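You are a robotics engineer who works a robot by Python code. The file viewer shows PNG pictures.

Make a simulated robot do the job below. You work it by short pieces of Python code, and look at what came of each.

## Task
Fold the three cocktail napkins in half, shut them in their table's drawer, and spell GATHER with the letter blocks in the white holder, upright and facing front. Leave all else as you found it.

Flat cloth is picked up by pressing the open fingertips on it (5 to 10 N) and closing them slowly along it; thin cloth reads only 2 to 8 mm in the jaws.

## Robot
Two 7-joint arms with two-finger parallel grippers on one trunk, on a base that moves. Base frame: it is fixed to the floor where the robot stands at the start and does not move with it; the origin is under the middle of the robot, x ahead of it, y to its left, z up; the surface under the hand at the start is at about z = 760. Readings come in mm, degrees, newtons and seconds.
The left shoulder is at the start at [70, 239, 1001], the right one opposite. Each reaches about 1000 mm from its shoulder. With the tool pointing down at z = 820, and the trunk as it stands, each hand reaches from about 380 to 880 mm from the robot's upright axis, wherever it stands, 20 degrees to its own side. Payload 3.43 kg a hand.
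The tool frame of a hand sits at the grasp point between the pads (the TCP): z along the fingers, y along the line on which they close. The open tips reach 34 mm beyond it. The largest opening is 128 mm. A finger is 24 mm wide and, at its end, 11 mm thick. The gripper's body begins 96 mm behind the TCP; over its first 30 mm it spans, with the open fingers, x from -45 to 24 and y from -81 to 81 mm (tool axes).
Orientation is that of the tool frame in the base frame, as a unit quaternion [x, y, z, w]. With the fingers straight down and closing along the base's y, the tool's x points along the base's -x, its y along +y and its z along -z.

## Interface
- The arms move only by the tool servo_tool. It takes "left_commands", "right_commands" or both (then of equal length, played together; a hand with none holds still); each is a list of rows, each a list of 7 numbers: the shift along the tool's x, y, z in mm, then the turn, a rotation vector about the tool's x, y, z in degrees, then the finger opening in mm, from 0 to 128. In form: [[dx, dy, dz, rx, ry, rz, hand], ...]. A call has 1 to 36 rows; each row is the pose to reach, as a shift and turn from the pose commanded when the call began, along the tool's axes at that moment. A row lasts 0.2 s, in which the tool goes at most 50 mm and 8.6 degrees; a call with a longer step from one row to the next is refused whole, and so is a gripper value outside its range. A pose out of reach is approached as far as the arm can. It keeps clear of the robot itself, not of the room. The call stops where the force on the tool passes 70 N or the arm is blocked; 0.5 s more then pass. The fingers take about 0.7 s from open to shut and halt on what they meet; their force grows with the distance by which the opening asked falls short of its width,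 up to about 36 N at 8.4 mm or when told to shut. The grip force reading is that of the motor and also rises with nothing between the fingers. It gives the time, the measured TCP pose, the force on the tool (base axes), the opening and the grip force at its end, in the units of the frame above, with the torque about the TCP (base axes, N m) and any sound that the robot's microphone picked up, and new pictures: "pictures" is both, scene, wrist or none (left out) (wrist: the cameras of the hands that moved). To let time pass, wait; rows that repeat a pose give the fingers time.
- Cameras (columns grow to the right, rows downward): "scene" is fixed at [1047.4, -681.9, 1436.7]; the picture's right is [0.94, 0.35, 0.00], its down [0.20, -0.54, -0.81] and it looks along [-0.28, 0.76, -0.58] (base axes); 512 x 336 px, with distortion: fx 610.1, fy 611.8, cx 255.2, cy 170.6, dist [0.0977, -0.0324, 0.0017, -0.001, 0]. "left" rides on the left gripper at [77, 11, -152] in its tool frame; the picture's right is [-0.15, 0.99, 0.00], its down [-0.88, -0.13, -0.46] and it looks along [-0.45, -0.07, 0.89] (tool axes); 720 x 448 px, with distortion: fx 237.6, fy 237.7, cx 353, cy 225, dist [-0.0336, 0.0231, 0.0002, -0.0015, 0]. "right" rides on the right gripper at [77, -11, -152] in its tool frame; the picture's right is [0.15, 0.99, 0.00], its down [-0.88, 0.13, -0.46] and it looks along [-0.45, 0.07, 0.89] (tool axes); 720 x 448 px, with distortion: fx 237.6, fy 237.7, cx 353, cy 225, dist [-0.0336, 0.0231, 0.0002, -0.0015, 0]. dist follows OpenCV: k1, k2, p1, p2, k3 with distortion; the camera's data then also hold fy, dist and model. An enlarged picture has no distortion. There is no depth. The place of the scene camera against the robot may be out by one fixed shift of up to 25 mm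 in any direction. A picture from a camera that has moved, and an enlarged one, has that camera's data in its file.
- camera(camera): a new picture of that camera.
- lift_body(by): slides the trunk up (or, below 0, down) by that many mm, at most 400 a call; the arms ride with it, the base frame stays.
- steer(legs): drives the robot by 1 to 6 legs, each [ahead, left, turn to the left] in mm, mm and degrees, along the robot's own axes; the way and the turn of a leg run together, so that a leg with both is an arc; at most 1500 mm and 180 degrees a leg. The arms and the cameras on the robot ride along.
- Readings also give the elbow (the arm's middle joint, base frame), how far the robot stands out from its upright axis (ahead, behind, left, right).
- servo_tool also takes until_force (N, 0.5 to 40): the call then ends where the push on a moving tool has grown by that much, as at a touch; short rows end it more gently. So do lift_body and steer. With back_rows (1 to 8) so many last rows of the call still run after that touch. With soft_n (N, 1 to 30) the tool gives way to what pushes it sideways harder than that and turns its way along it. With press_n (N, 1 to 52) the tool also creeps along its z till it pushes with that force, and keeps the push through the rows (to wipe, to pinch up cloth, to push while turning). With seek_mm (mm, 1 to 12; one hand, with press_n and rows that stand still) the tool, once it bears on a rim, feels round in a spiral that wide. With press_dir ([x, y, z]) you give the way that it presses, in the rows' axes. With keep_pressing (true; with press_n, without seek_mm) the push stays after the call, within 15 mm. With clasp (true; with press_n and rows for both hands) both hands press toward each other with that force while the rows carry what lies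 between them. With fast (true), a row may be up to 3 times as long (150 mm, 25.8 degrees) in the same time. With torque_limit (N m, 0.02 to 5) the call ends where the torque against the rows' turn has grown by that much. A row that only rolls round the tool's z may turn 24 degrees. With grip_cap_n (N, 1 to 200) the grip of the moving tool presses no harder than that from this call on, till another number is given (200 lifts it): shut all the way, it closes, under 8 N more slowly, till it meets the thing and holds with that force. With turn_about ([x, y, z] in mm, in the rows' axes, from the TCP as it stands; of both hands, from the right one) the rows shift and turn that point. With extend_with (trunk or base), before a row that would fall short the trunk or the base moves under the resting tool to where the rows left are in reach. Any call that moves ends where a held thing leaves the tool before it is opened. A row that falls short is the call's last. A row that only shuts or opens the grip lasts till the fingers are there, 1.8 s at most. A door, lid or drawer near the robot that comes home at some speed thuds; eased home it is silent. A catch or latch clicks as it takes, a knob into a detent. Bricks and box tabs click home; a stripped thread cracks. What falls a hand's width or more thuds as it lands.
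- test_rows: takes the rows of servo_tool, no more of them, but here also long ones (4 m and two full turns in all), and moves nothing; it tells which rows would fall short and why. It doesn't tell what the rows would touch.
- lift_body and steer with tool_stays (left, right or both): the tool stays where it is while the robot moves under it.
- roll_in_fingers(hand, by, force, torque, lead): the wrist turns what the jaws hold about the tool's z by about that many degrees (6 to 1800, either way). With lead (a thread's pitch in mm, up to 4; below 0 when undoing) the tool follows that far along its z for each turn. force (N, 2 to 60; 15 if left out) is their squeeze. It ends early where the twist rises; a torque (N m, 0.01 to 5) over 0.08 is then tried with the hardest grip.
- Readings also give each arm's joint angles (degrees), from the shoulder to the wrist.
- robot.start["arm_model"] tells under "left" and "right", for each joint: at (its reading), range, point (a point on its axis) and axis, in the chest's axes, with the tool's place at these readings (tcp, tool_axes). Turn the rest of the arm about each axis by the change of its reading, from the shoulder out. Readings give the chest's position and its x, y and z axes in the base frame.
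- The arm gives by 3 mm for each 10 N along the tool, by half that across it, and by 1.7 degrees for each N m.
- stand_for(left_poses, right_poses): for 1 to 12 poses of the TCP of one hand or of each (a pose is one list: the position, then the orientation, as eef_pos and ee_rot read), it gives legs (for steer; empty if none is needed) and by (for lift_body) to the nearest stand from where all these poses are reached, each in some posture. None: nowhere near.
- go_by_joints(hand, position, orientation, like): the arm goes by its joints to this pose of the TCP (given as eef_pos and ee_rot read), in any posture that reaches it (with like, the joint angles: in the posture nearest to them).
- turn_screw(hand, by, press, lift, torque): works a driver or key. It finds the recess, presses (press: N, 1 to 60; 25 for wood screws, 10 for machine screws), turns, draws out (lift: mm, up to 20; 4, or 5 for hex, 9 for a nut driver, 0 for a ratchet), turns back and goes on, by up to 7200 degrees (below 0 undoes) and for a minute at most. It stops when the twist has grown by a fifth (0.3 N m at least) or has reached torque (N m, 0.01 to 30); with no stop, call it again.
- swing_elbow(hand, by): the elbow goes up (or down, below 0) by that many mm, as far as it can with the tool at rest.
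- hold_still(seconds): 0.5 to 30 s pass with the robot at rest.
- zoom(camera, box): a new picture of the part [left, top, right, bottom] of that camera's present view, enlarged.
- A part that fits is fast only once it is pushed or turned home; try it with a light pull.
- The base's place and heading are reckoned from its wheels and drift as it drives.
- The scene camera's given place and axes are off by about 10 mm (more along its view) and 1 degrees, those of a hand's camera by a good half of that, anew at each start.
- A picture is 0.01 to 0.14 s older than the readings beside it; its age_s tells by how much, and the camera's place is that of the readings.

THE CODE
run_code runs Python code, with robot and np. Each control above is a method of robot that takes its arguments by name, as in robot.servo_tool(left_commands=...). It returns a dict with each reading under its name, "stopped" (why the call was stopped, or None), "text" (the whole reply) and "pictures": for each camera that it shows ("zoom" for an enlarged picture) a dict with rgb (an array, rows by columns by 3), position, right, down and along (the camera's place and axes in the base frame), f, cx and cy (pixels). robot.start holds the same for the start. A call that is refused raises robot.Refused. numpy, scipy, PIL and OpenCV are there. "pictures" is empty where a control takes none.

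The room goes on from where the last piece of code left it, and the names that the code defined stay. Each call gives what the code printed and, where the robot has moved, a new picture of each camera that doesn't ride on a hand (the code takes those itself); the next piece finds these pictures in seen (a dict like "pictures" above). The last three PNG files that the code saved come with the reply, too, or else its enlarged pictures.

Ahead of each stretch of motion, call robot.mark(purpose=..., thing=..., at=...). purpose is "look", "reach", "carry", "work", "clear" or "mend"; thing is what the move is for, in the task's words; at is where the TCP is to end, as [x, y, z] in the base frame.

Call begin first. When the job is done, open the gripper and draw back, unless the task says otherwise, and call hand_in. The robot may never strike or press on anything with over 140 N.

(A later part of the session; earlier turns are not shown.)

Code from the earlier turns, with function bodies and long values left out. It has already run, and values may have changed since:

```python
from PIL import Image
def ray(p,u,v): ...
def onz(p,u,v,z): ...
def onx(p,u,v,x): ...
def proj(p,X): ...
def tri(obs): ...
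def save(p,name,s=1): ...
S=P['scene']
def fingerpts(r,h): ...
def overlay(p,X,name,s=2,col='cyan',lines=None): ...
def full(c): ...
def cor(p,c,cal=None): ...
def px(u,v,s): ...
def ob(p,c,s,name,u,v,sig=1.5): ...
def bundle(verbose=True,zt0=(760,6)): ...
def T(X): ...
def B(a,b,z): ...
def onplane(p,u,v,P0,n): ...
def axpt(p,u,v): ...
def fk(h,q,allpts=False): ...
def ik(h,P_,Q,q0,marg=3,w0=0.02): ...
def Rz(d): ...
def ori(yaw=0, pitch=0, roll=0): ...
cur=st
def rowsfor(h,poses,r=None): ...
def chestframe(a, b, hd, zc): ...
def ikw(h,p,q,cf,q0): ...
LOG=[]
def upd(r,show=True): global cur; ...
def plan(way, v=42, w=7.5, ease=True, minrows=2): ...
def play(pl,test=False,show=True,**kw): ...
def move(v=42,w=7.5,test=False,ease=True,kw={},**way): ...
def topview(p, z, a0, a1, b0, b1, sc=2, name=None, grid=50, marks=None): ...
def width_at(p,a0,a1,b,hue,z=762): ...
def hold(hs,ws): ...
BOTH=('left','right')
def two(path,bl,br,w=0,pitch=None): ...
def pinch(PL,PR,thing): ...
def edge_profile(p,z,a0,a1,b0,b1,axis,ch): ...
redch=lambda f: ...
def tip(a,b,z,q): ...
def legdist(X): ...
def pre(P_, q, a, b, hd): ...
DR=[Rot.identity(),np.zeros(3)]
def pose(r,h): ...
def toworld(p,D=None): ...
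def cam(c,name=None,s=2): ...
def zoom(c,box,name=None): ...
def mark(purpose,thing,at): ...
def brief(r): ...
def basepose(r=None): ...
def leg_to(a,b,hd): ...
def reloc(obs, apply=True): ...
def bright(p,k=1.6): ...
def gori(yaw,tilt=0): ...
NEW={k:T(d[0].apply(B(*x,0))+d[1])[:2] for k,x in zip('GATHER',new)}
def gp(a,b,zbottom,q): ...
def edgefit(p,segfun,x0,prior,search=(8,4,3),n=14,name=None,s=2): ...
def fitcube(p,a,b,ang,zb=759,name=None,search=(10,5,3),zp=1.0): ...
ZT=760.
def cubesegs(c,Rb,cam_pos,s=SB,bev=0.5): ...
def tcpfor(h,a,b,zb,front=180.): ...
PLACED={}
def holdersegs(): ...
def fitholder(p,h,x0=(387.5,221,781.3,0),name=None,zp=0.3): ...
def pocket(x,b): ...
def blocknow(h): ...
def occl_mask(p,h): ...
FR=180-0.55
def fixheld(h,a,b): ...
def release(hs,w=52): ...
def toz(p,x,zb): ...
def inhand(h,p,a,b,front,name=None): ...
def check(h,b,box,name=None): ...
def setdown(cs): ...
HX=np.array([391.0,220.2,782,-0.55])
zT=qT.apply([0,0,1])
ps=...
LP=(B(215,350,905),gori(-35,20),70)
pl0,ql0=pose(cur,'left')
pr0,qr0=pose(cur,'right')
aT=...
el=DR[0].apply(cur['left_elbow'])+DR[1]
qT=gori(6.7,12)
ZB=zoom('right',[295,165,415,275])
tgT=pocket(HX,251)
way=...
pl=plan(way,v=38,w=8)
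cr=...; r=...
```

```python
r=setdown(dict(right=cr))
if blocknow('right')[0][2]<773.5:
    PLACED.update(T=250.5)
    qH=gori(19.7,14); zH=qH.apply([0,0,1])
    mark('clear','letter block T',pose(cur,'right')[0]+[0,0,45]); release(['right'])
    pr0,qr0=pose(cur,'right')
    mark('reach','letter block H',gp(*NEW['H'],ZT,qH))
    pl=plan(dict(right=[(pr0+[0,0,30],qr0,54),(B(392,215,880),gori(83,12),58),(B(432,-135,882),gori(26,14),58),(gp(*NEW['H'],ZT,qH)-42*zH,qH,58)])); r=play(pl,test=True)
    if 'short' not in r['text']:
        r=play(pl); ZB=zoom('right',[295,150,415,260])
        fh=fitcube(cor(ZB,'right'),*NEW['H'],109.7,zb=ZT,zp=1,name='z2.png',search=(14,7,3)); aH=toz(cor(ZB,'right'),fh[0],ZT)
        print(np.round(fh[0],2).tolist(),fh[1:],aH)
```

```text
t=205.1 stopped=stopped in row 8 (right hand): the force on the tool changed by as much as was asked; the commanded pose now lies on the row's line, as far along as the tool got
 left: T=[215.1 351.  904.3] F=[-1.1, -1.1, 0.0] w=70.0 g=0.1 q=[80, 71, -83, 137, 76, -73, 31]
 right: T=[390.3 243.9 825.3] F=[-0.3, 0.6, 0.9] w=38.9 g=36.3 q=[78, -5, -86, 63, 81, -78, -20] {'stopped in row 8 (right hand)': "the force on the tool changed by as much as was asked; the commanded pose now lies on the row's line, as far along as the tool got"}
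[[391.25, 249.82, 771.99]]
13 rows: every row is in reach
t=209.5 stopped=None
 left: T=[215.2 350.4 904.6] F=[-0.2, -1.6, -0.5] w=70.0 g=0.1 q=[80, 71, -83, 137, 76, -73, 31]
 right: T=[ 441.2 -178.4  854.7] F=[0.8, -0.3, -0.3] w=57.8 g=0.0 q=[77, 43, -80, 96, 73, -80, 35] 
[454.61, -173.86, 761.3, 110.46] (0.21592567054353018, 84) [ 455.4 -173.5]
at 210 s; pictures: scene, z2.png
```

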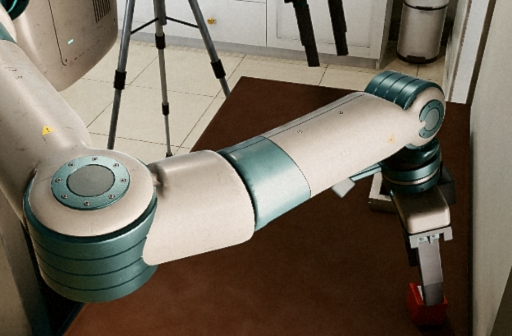

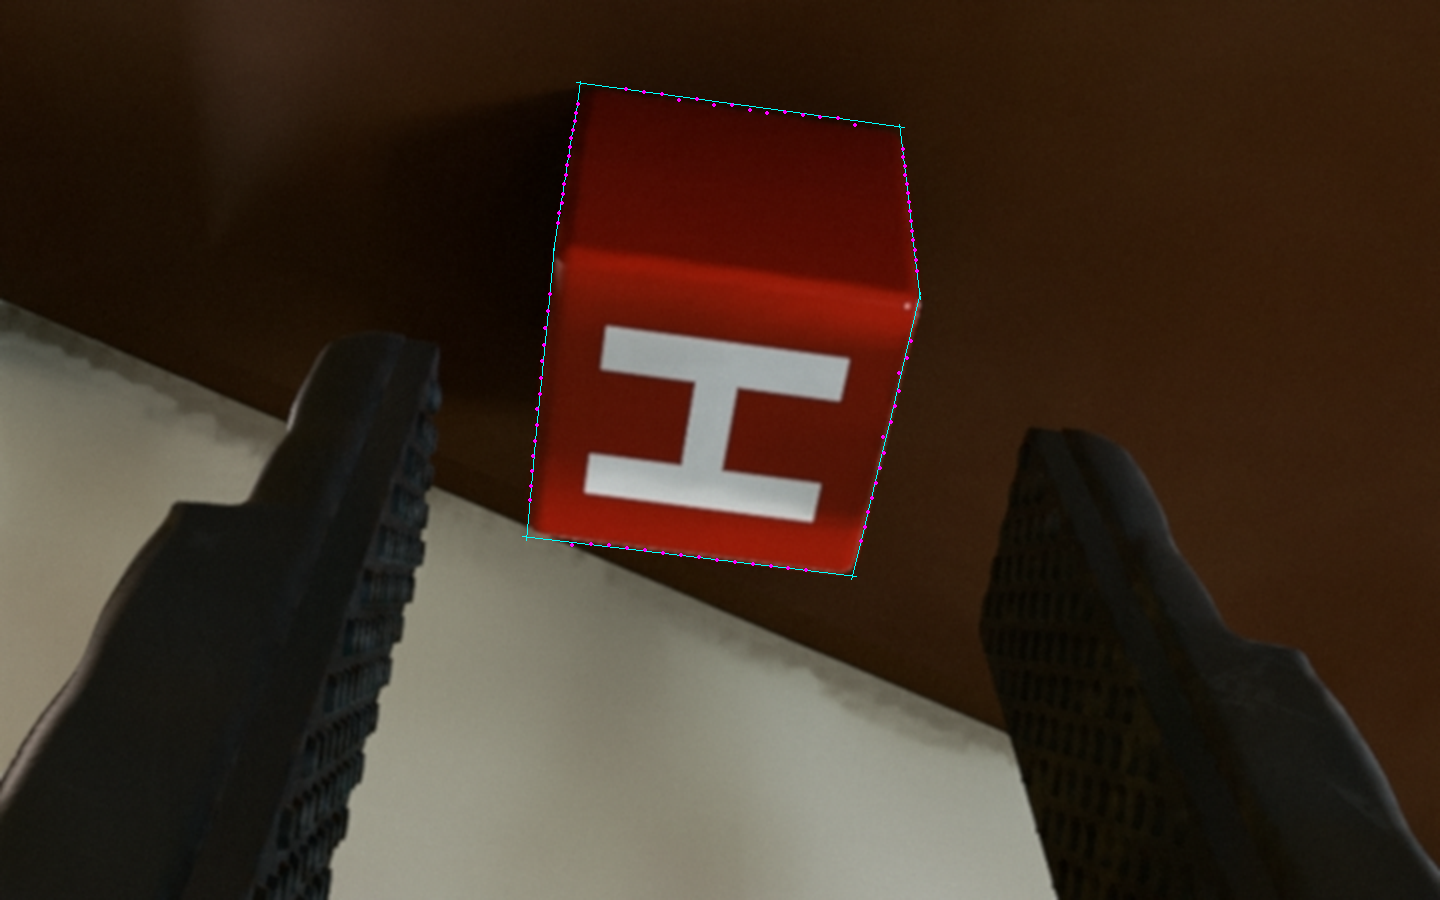

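```python
qH=gori(20.1,14)
r=move(right=[(gp(*aH,ZT-.5,qH),qH,56)],v=22,kw=dict(show=False))
r=play(hold(['right'],[0,0]))
ZB=zoom('right',[295,165,415,275]); inhand('right',ZB,*aH,110.1)
tgH=np.array([390.6,190.6])
way=dict(right=[(*tcpfor('right',*aH,785,110.1),0),(*tcpfor('right',442,-148,828,115),0),(*tcpfor('right',405,15,834,147),0),(*tcpfor('right',391,175,830,177),0),(*tcpfor('right',*tgH,812,FR),0),(*tcpfor('right',*tgH,786.5,FR),0)])
mark('carry','letter block H',tcpfor('right',*tgH,772,FR)[0])
pl=plan(way,v=38,w=8); r=play(pl,test=True)
if 'short' not in r['text'] and cur['right_width']>37:
    r=play(pl)
    cr=check('right',191,[260,0,470,290],'z2.png'); Z=zoom('right',[320,150,410,215],'z1.png')
    bn=blocknow('right')[0]; topview(bright(cor(Z,'right')),782,355,430,150,195,12,'z3.png',grid=5)
```

```text
t=211.7 stopped=None
 left: T=[215.2 350.5 904.5] F=[-0.1, -1.6, -0.6] w=70.0 g=0.1 q=[80, 71, -83, 137, 76, -73, 31]
 right: T=[ 449.5 -175.3  812.4] F=[0.9, -0.5, 0.2] w=38.9 g=35.8 q=[74, 41, -81, 93, 70, -77, 33] 
right [455.23, -173.96, 759.88, 110.51] (0.4600635593354653, 84) centre in tool [2.13, -0.46, 32.84] front 110.15
14 rows: every row is in reach
t=215.7 stopped=None
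 left: T=[215.2 351.  904.4] F=[-0.2, -1.4, -0.3] w=70.0 g=0.1 q=[80, 71, -84, 137, 76, -73, 31]
 right: T=[390.2 183.6 841. ] F=[-0.3, 0.3, -0.2] w=38.9 g=35.9 q=[78, 4, -84, 75, 81, -78, -19] 
right holder [391.48, 220.2, 782.0, -0.54] (0.0015331690640216558, 25) pocket [391.2, 190.2] block [391.1, 189.49, 788.62] [-0.18, 0.25, -0.33] seen [391.29, 190.35] 179.92
at 216 s; pictures: scene, z2.png, z1.png, z3.png
```

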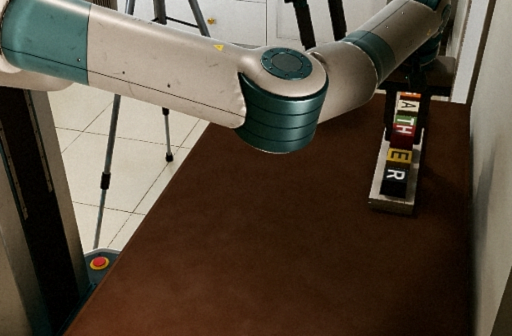

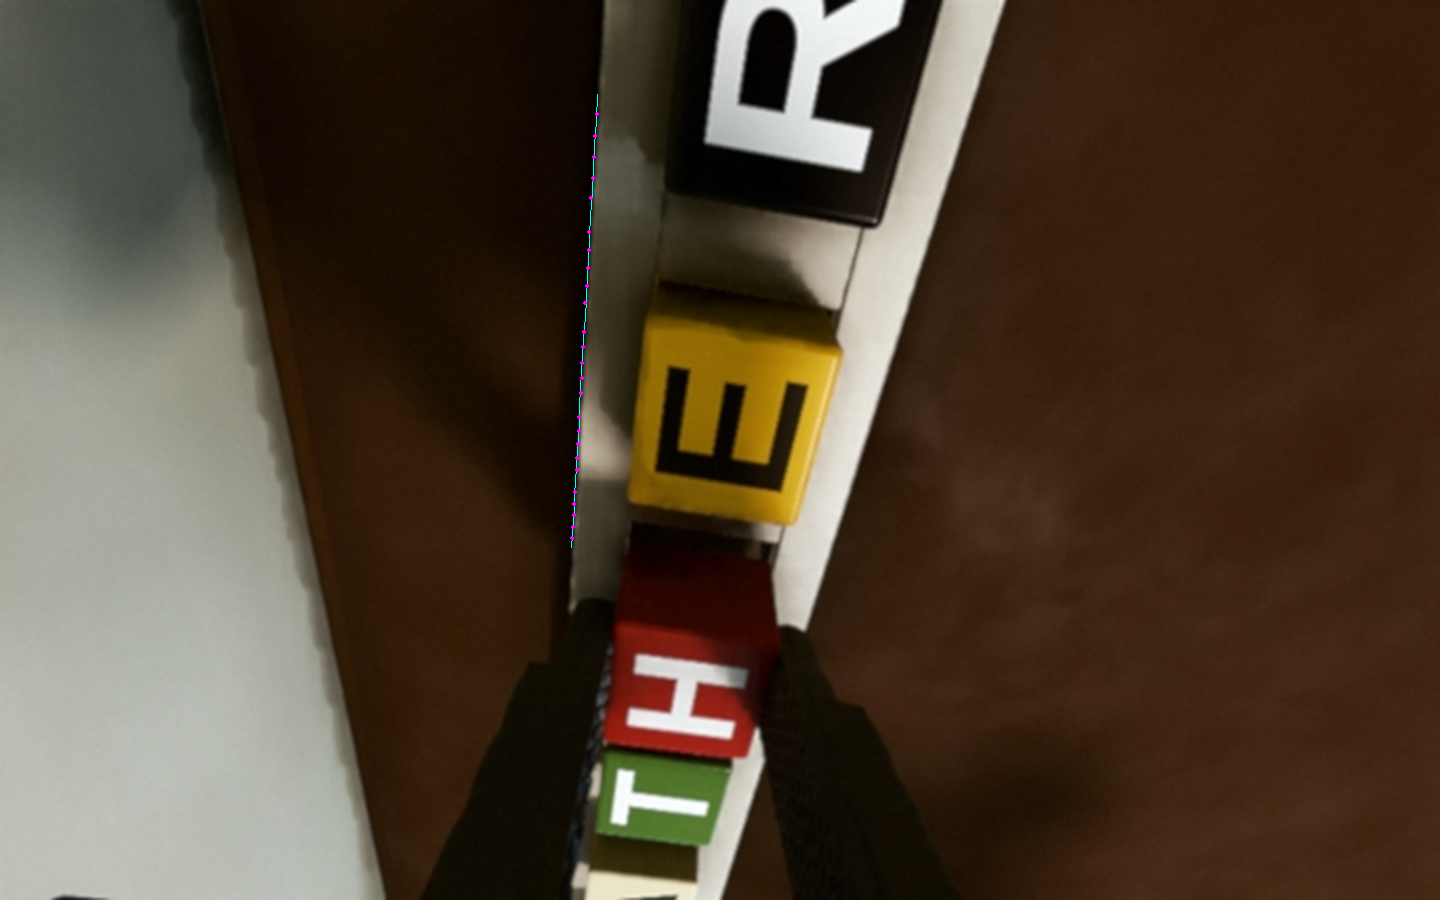

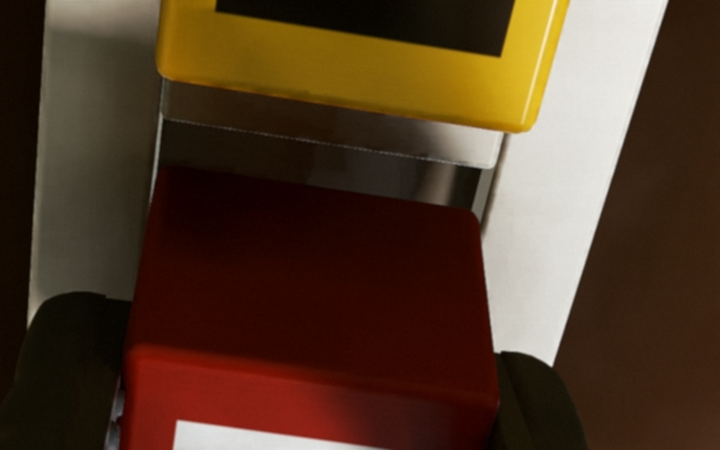

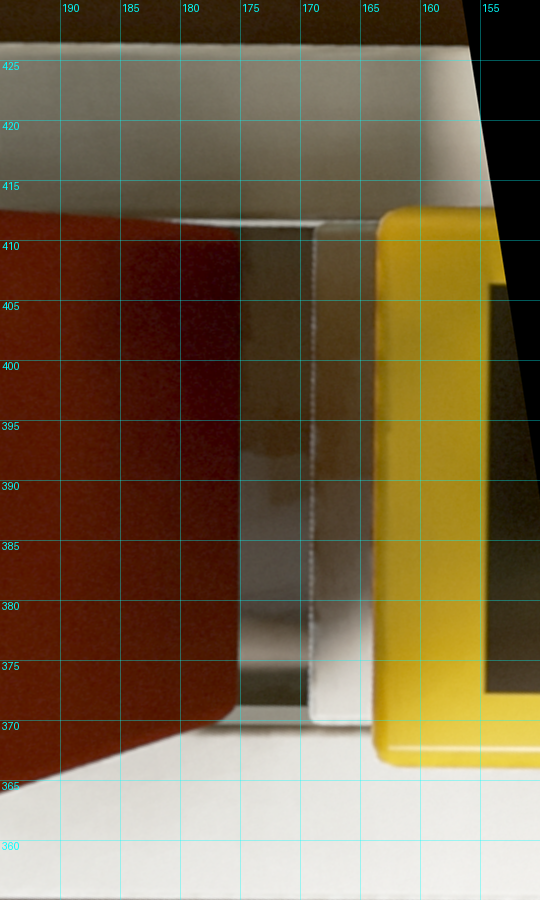

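```python
r=setdown(dict(right=(np.array([390.6,190.5]),cr[1])))
if blocknow('right')[0][2]<773.5:
    RP=(B(170,60,905),gori(15,25),70)
    mark('clear','letter block H',RP[0]); release(['right'])
    pr0,qr0=pose(cur,'right')
    pl=plan(dict(right=[(pr0+[0,0,30],qr0,54),(B(365,172,882),gori(82,15),60),RP])); r=play(pl,test=True)
    if 'short' not in r['text']:
        r=play(pl)
        R50=cam('right'); Image.fromarray(R50['rgb'][::-1,::-1]).resize((1440,896),Image.LANCZOS).save('z1.png')
        ZF=zoom('scene',[350,75,450,220]); save(ZF,'z2.png',2)
```

```text
t=217.9 stopped=stopped in row 8 (right hand): the force on the tool changed by as much as was asked; the commanded pose now lies on the row's line, as far along as the tool got
 left: T=[215.2 351.  904.2] F=[-0.9, -1.4, -0.1] w=70.0 g=0.0 q=[80, 71, -84, 137, 76, -73, 31]
 right: T=[390.4 184.  824.4] F=[0.0, 0.9, 1.5] w=38.9 g=36.1 q=[77, 4, -84, 74, 80, -77, -19] {'stopped in row 8 (right hand)': "the force on the tool changed by as much as was asked; the commanded pose now lies on the row's line, as far along as the tool got"}
[[391.31, 190.78, 772.03]]
13 rows: every row is in reach
t=222.5 stopped=None
 left: T=[215.1 350.9 904.4] F=[-0.5, -1.2, -0.4] w=70.0 g=0.1 q=[80, 71, -83, 137, 76, -73, 31]
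 right: T=[169.4  60.1 905. ] F=[0.7, -0.5, -0.7] w=68.6 g=0.0 q=[84, 14, -90, 140, 61, -102, 108]
at 222 s; pictures: scene, z1.png, z2.png
```

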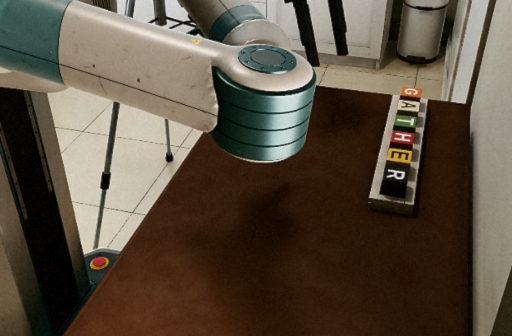

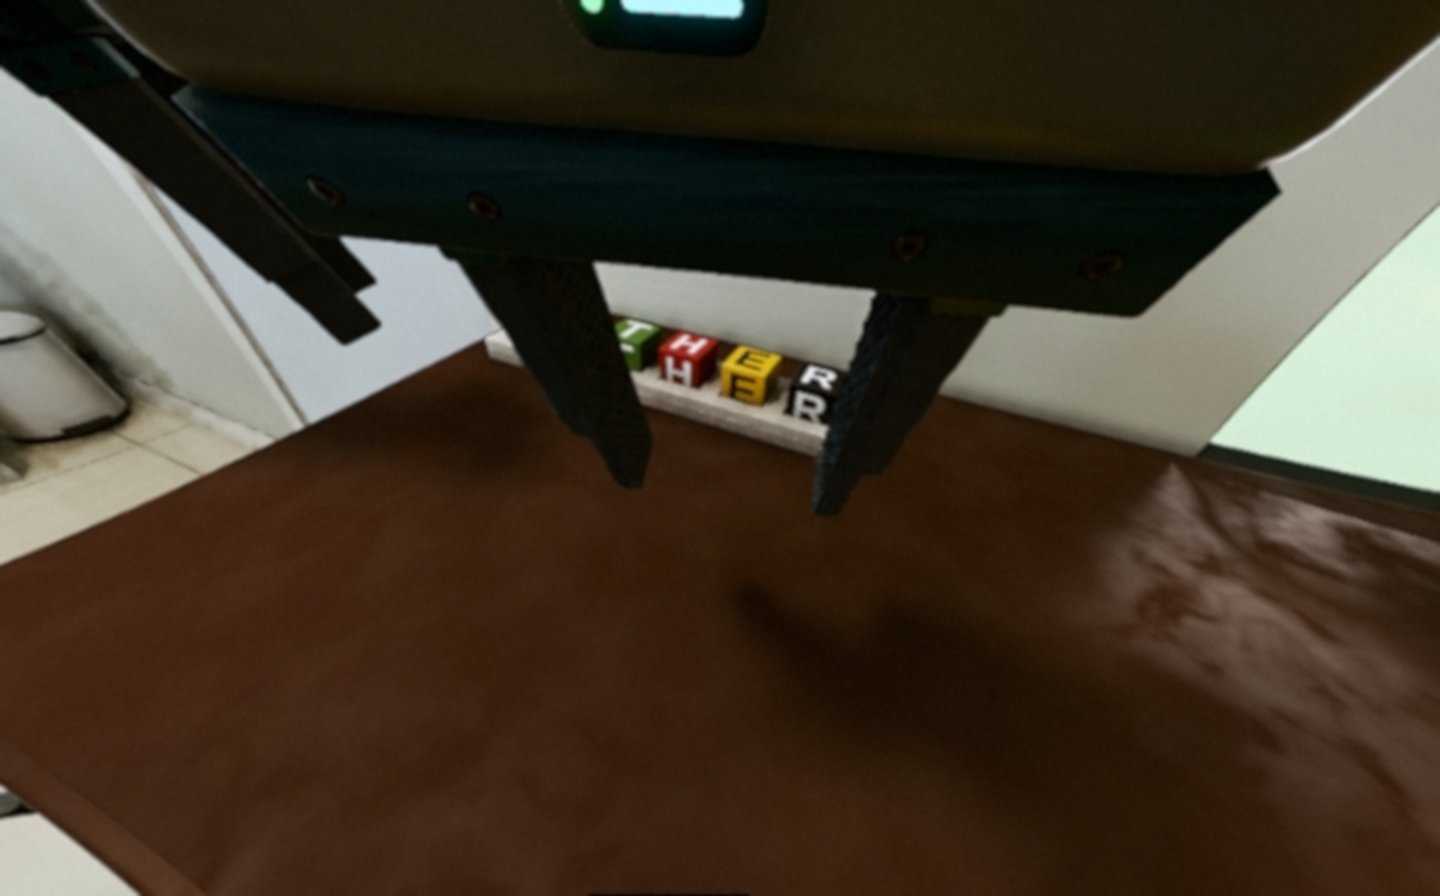

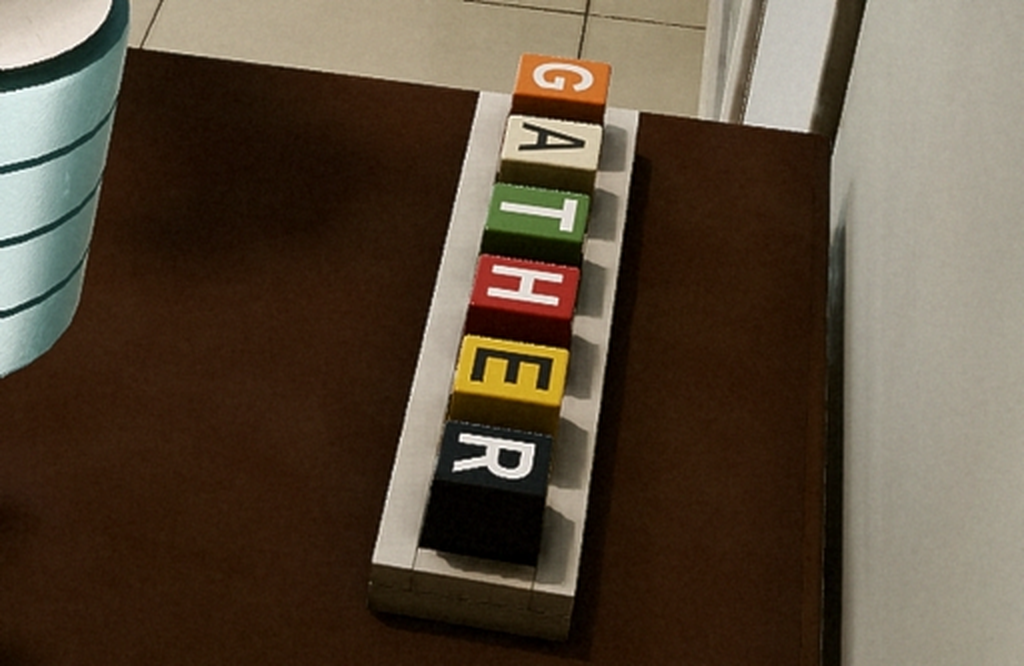

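```python
Z=zoom('left',[270,165,490,325]); Image.fromarray(Z['rgb'][::-1,::-1]).resize((1080,675),Image.LANCZOS).save('z1.png')
S2=cam('scene'); Image.fromarray(np.hstack([S['rgb'],S2['rgb']])).resize((1536,504),Image.LANCZOS).save('z2.png')
print([(e['time_s'],e.get('heard')) for e in LOG if e.get('heard')],[e['stopped'][:60] for e in LOG if e['stopped']])
```

```text
[(155.4, 'thud')] ['stopped in row 15 (right hand): the force on the tool change', 'stopped in row 9 (left hand): the force on the tool changed ', 'stopped in row 7 (right hand): the force on the tool changed', 'stopped in row 5 (left hand): the force on the tool changed ', 'stopped in row 9 (right hand): the force on the tool changed', 'stopped in row 8 (right hand): the force on the tool changed', 'stopped in row 8 (right hand): the force on the tool changed']
at 222 s; pictures: z1.png, z2.png
```

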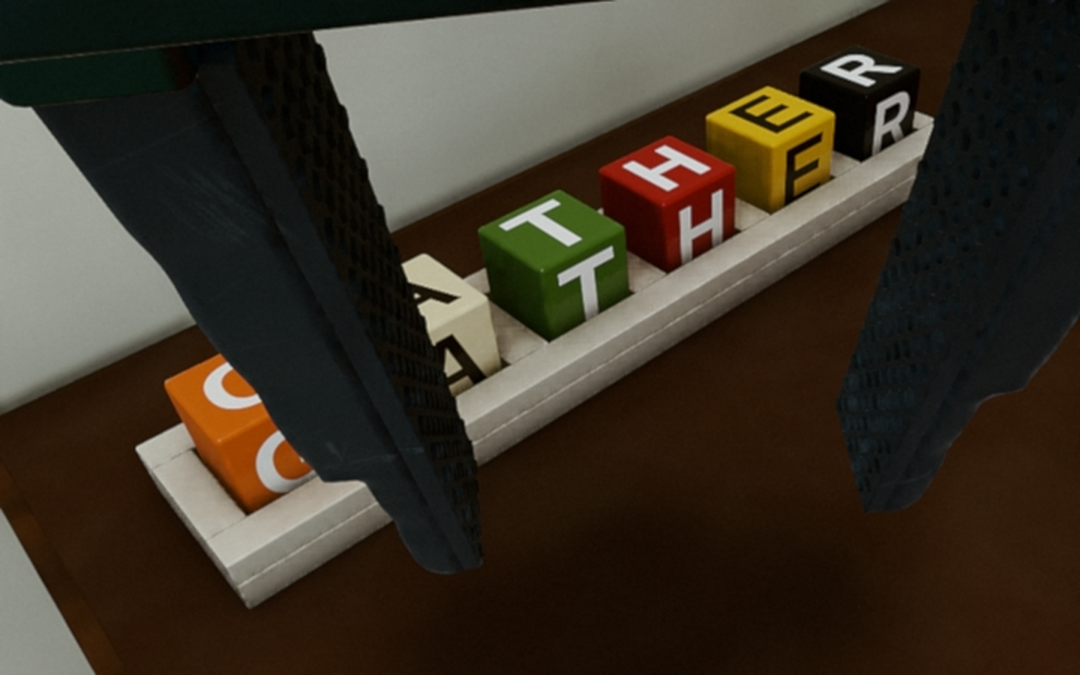

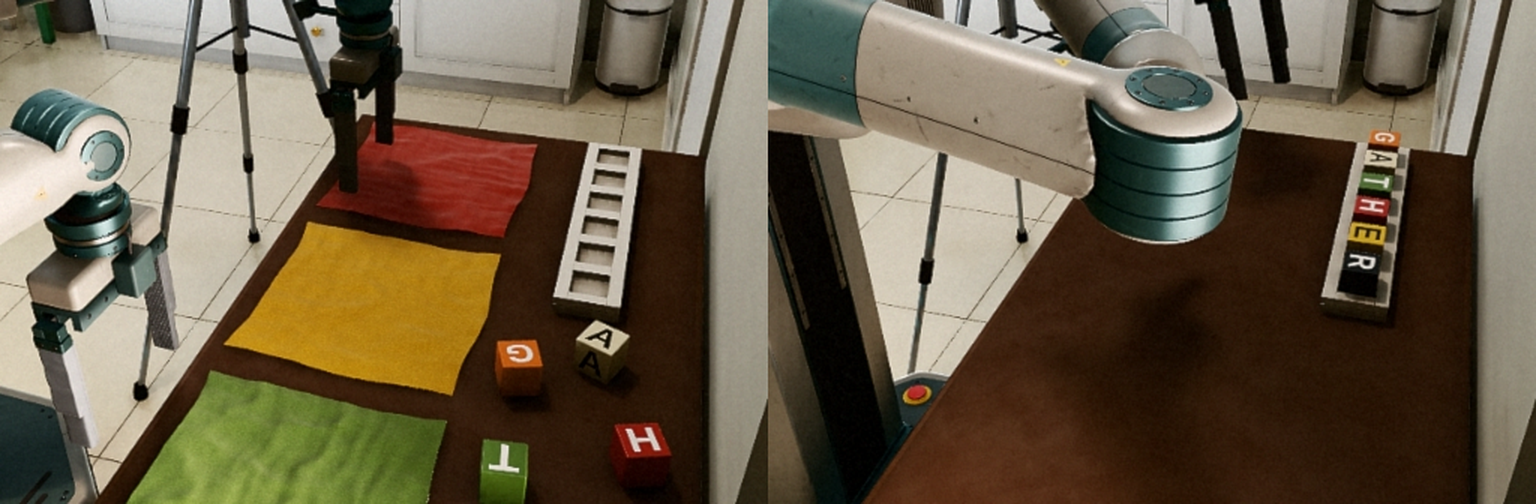

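Request:
hand_in()

```text
Handed in.
```

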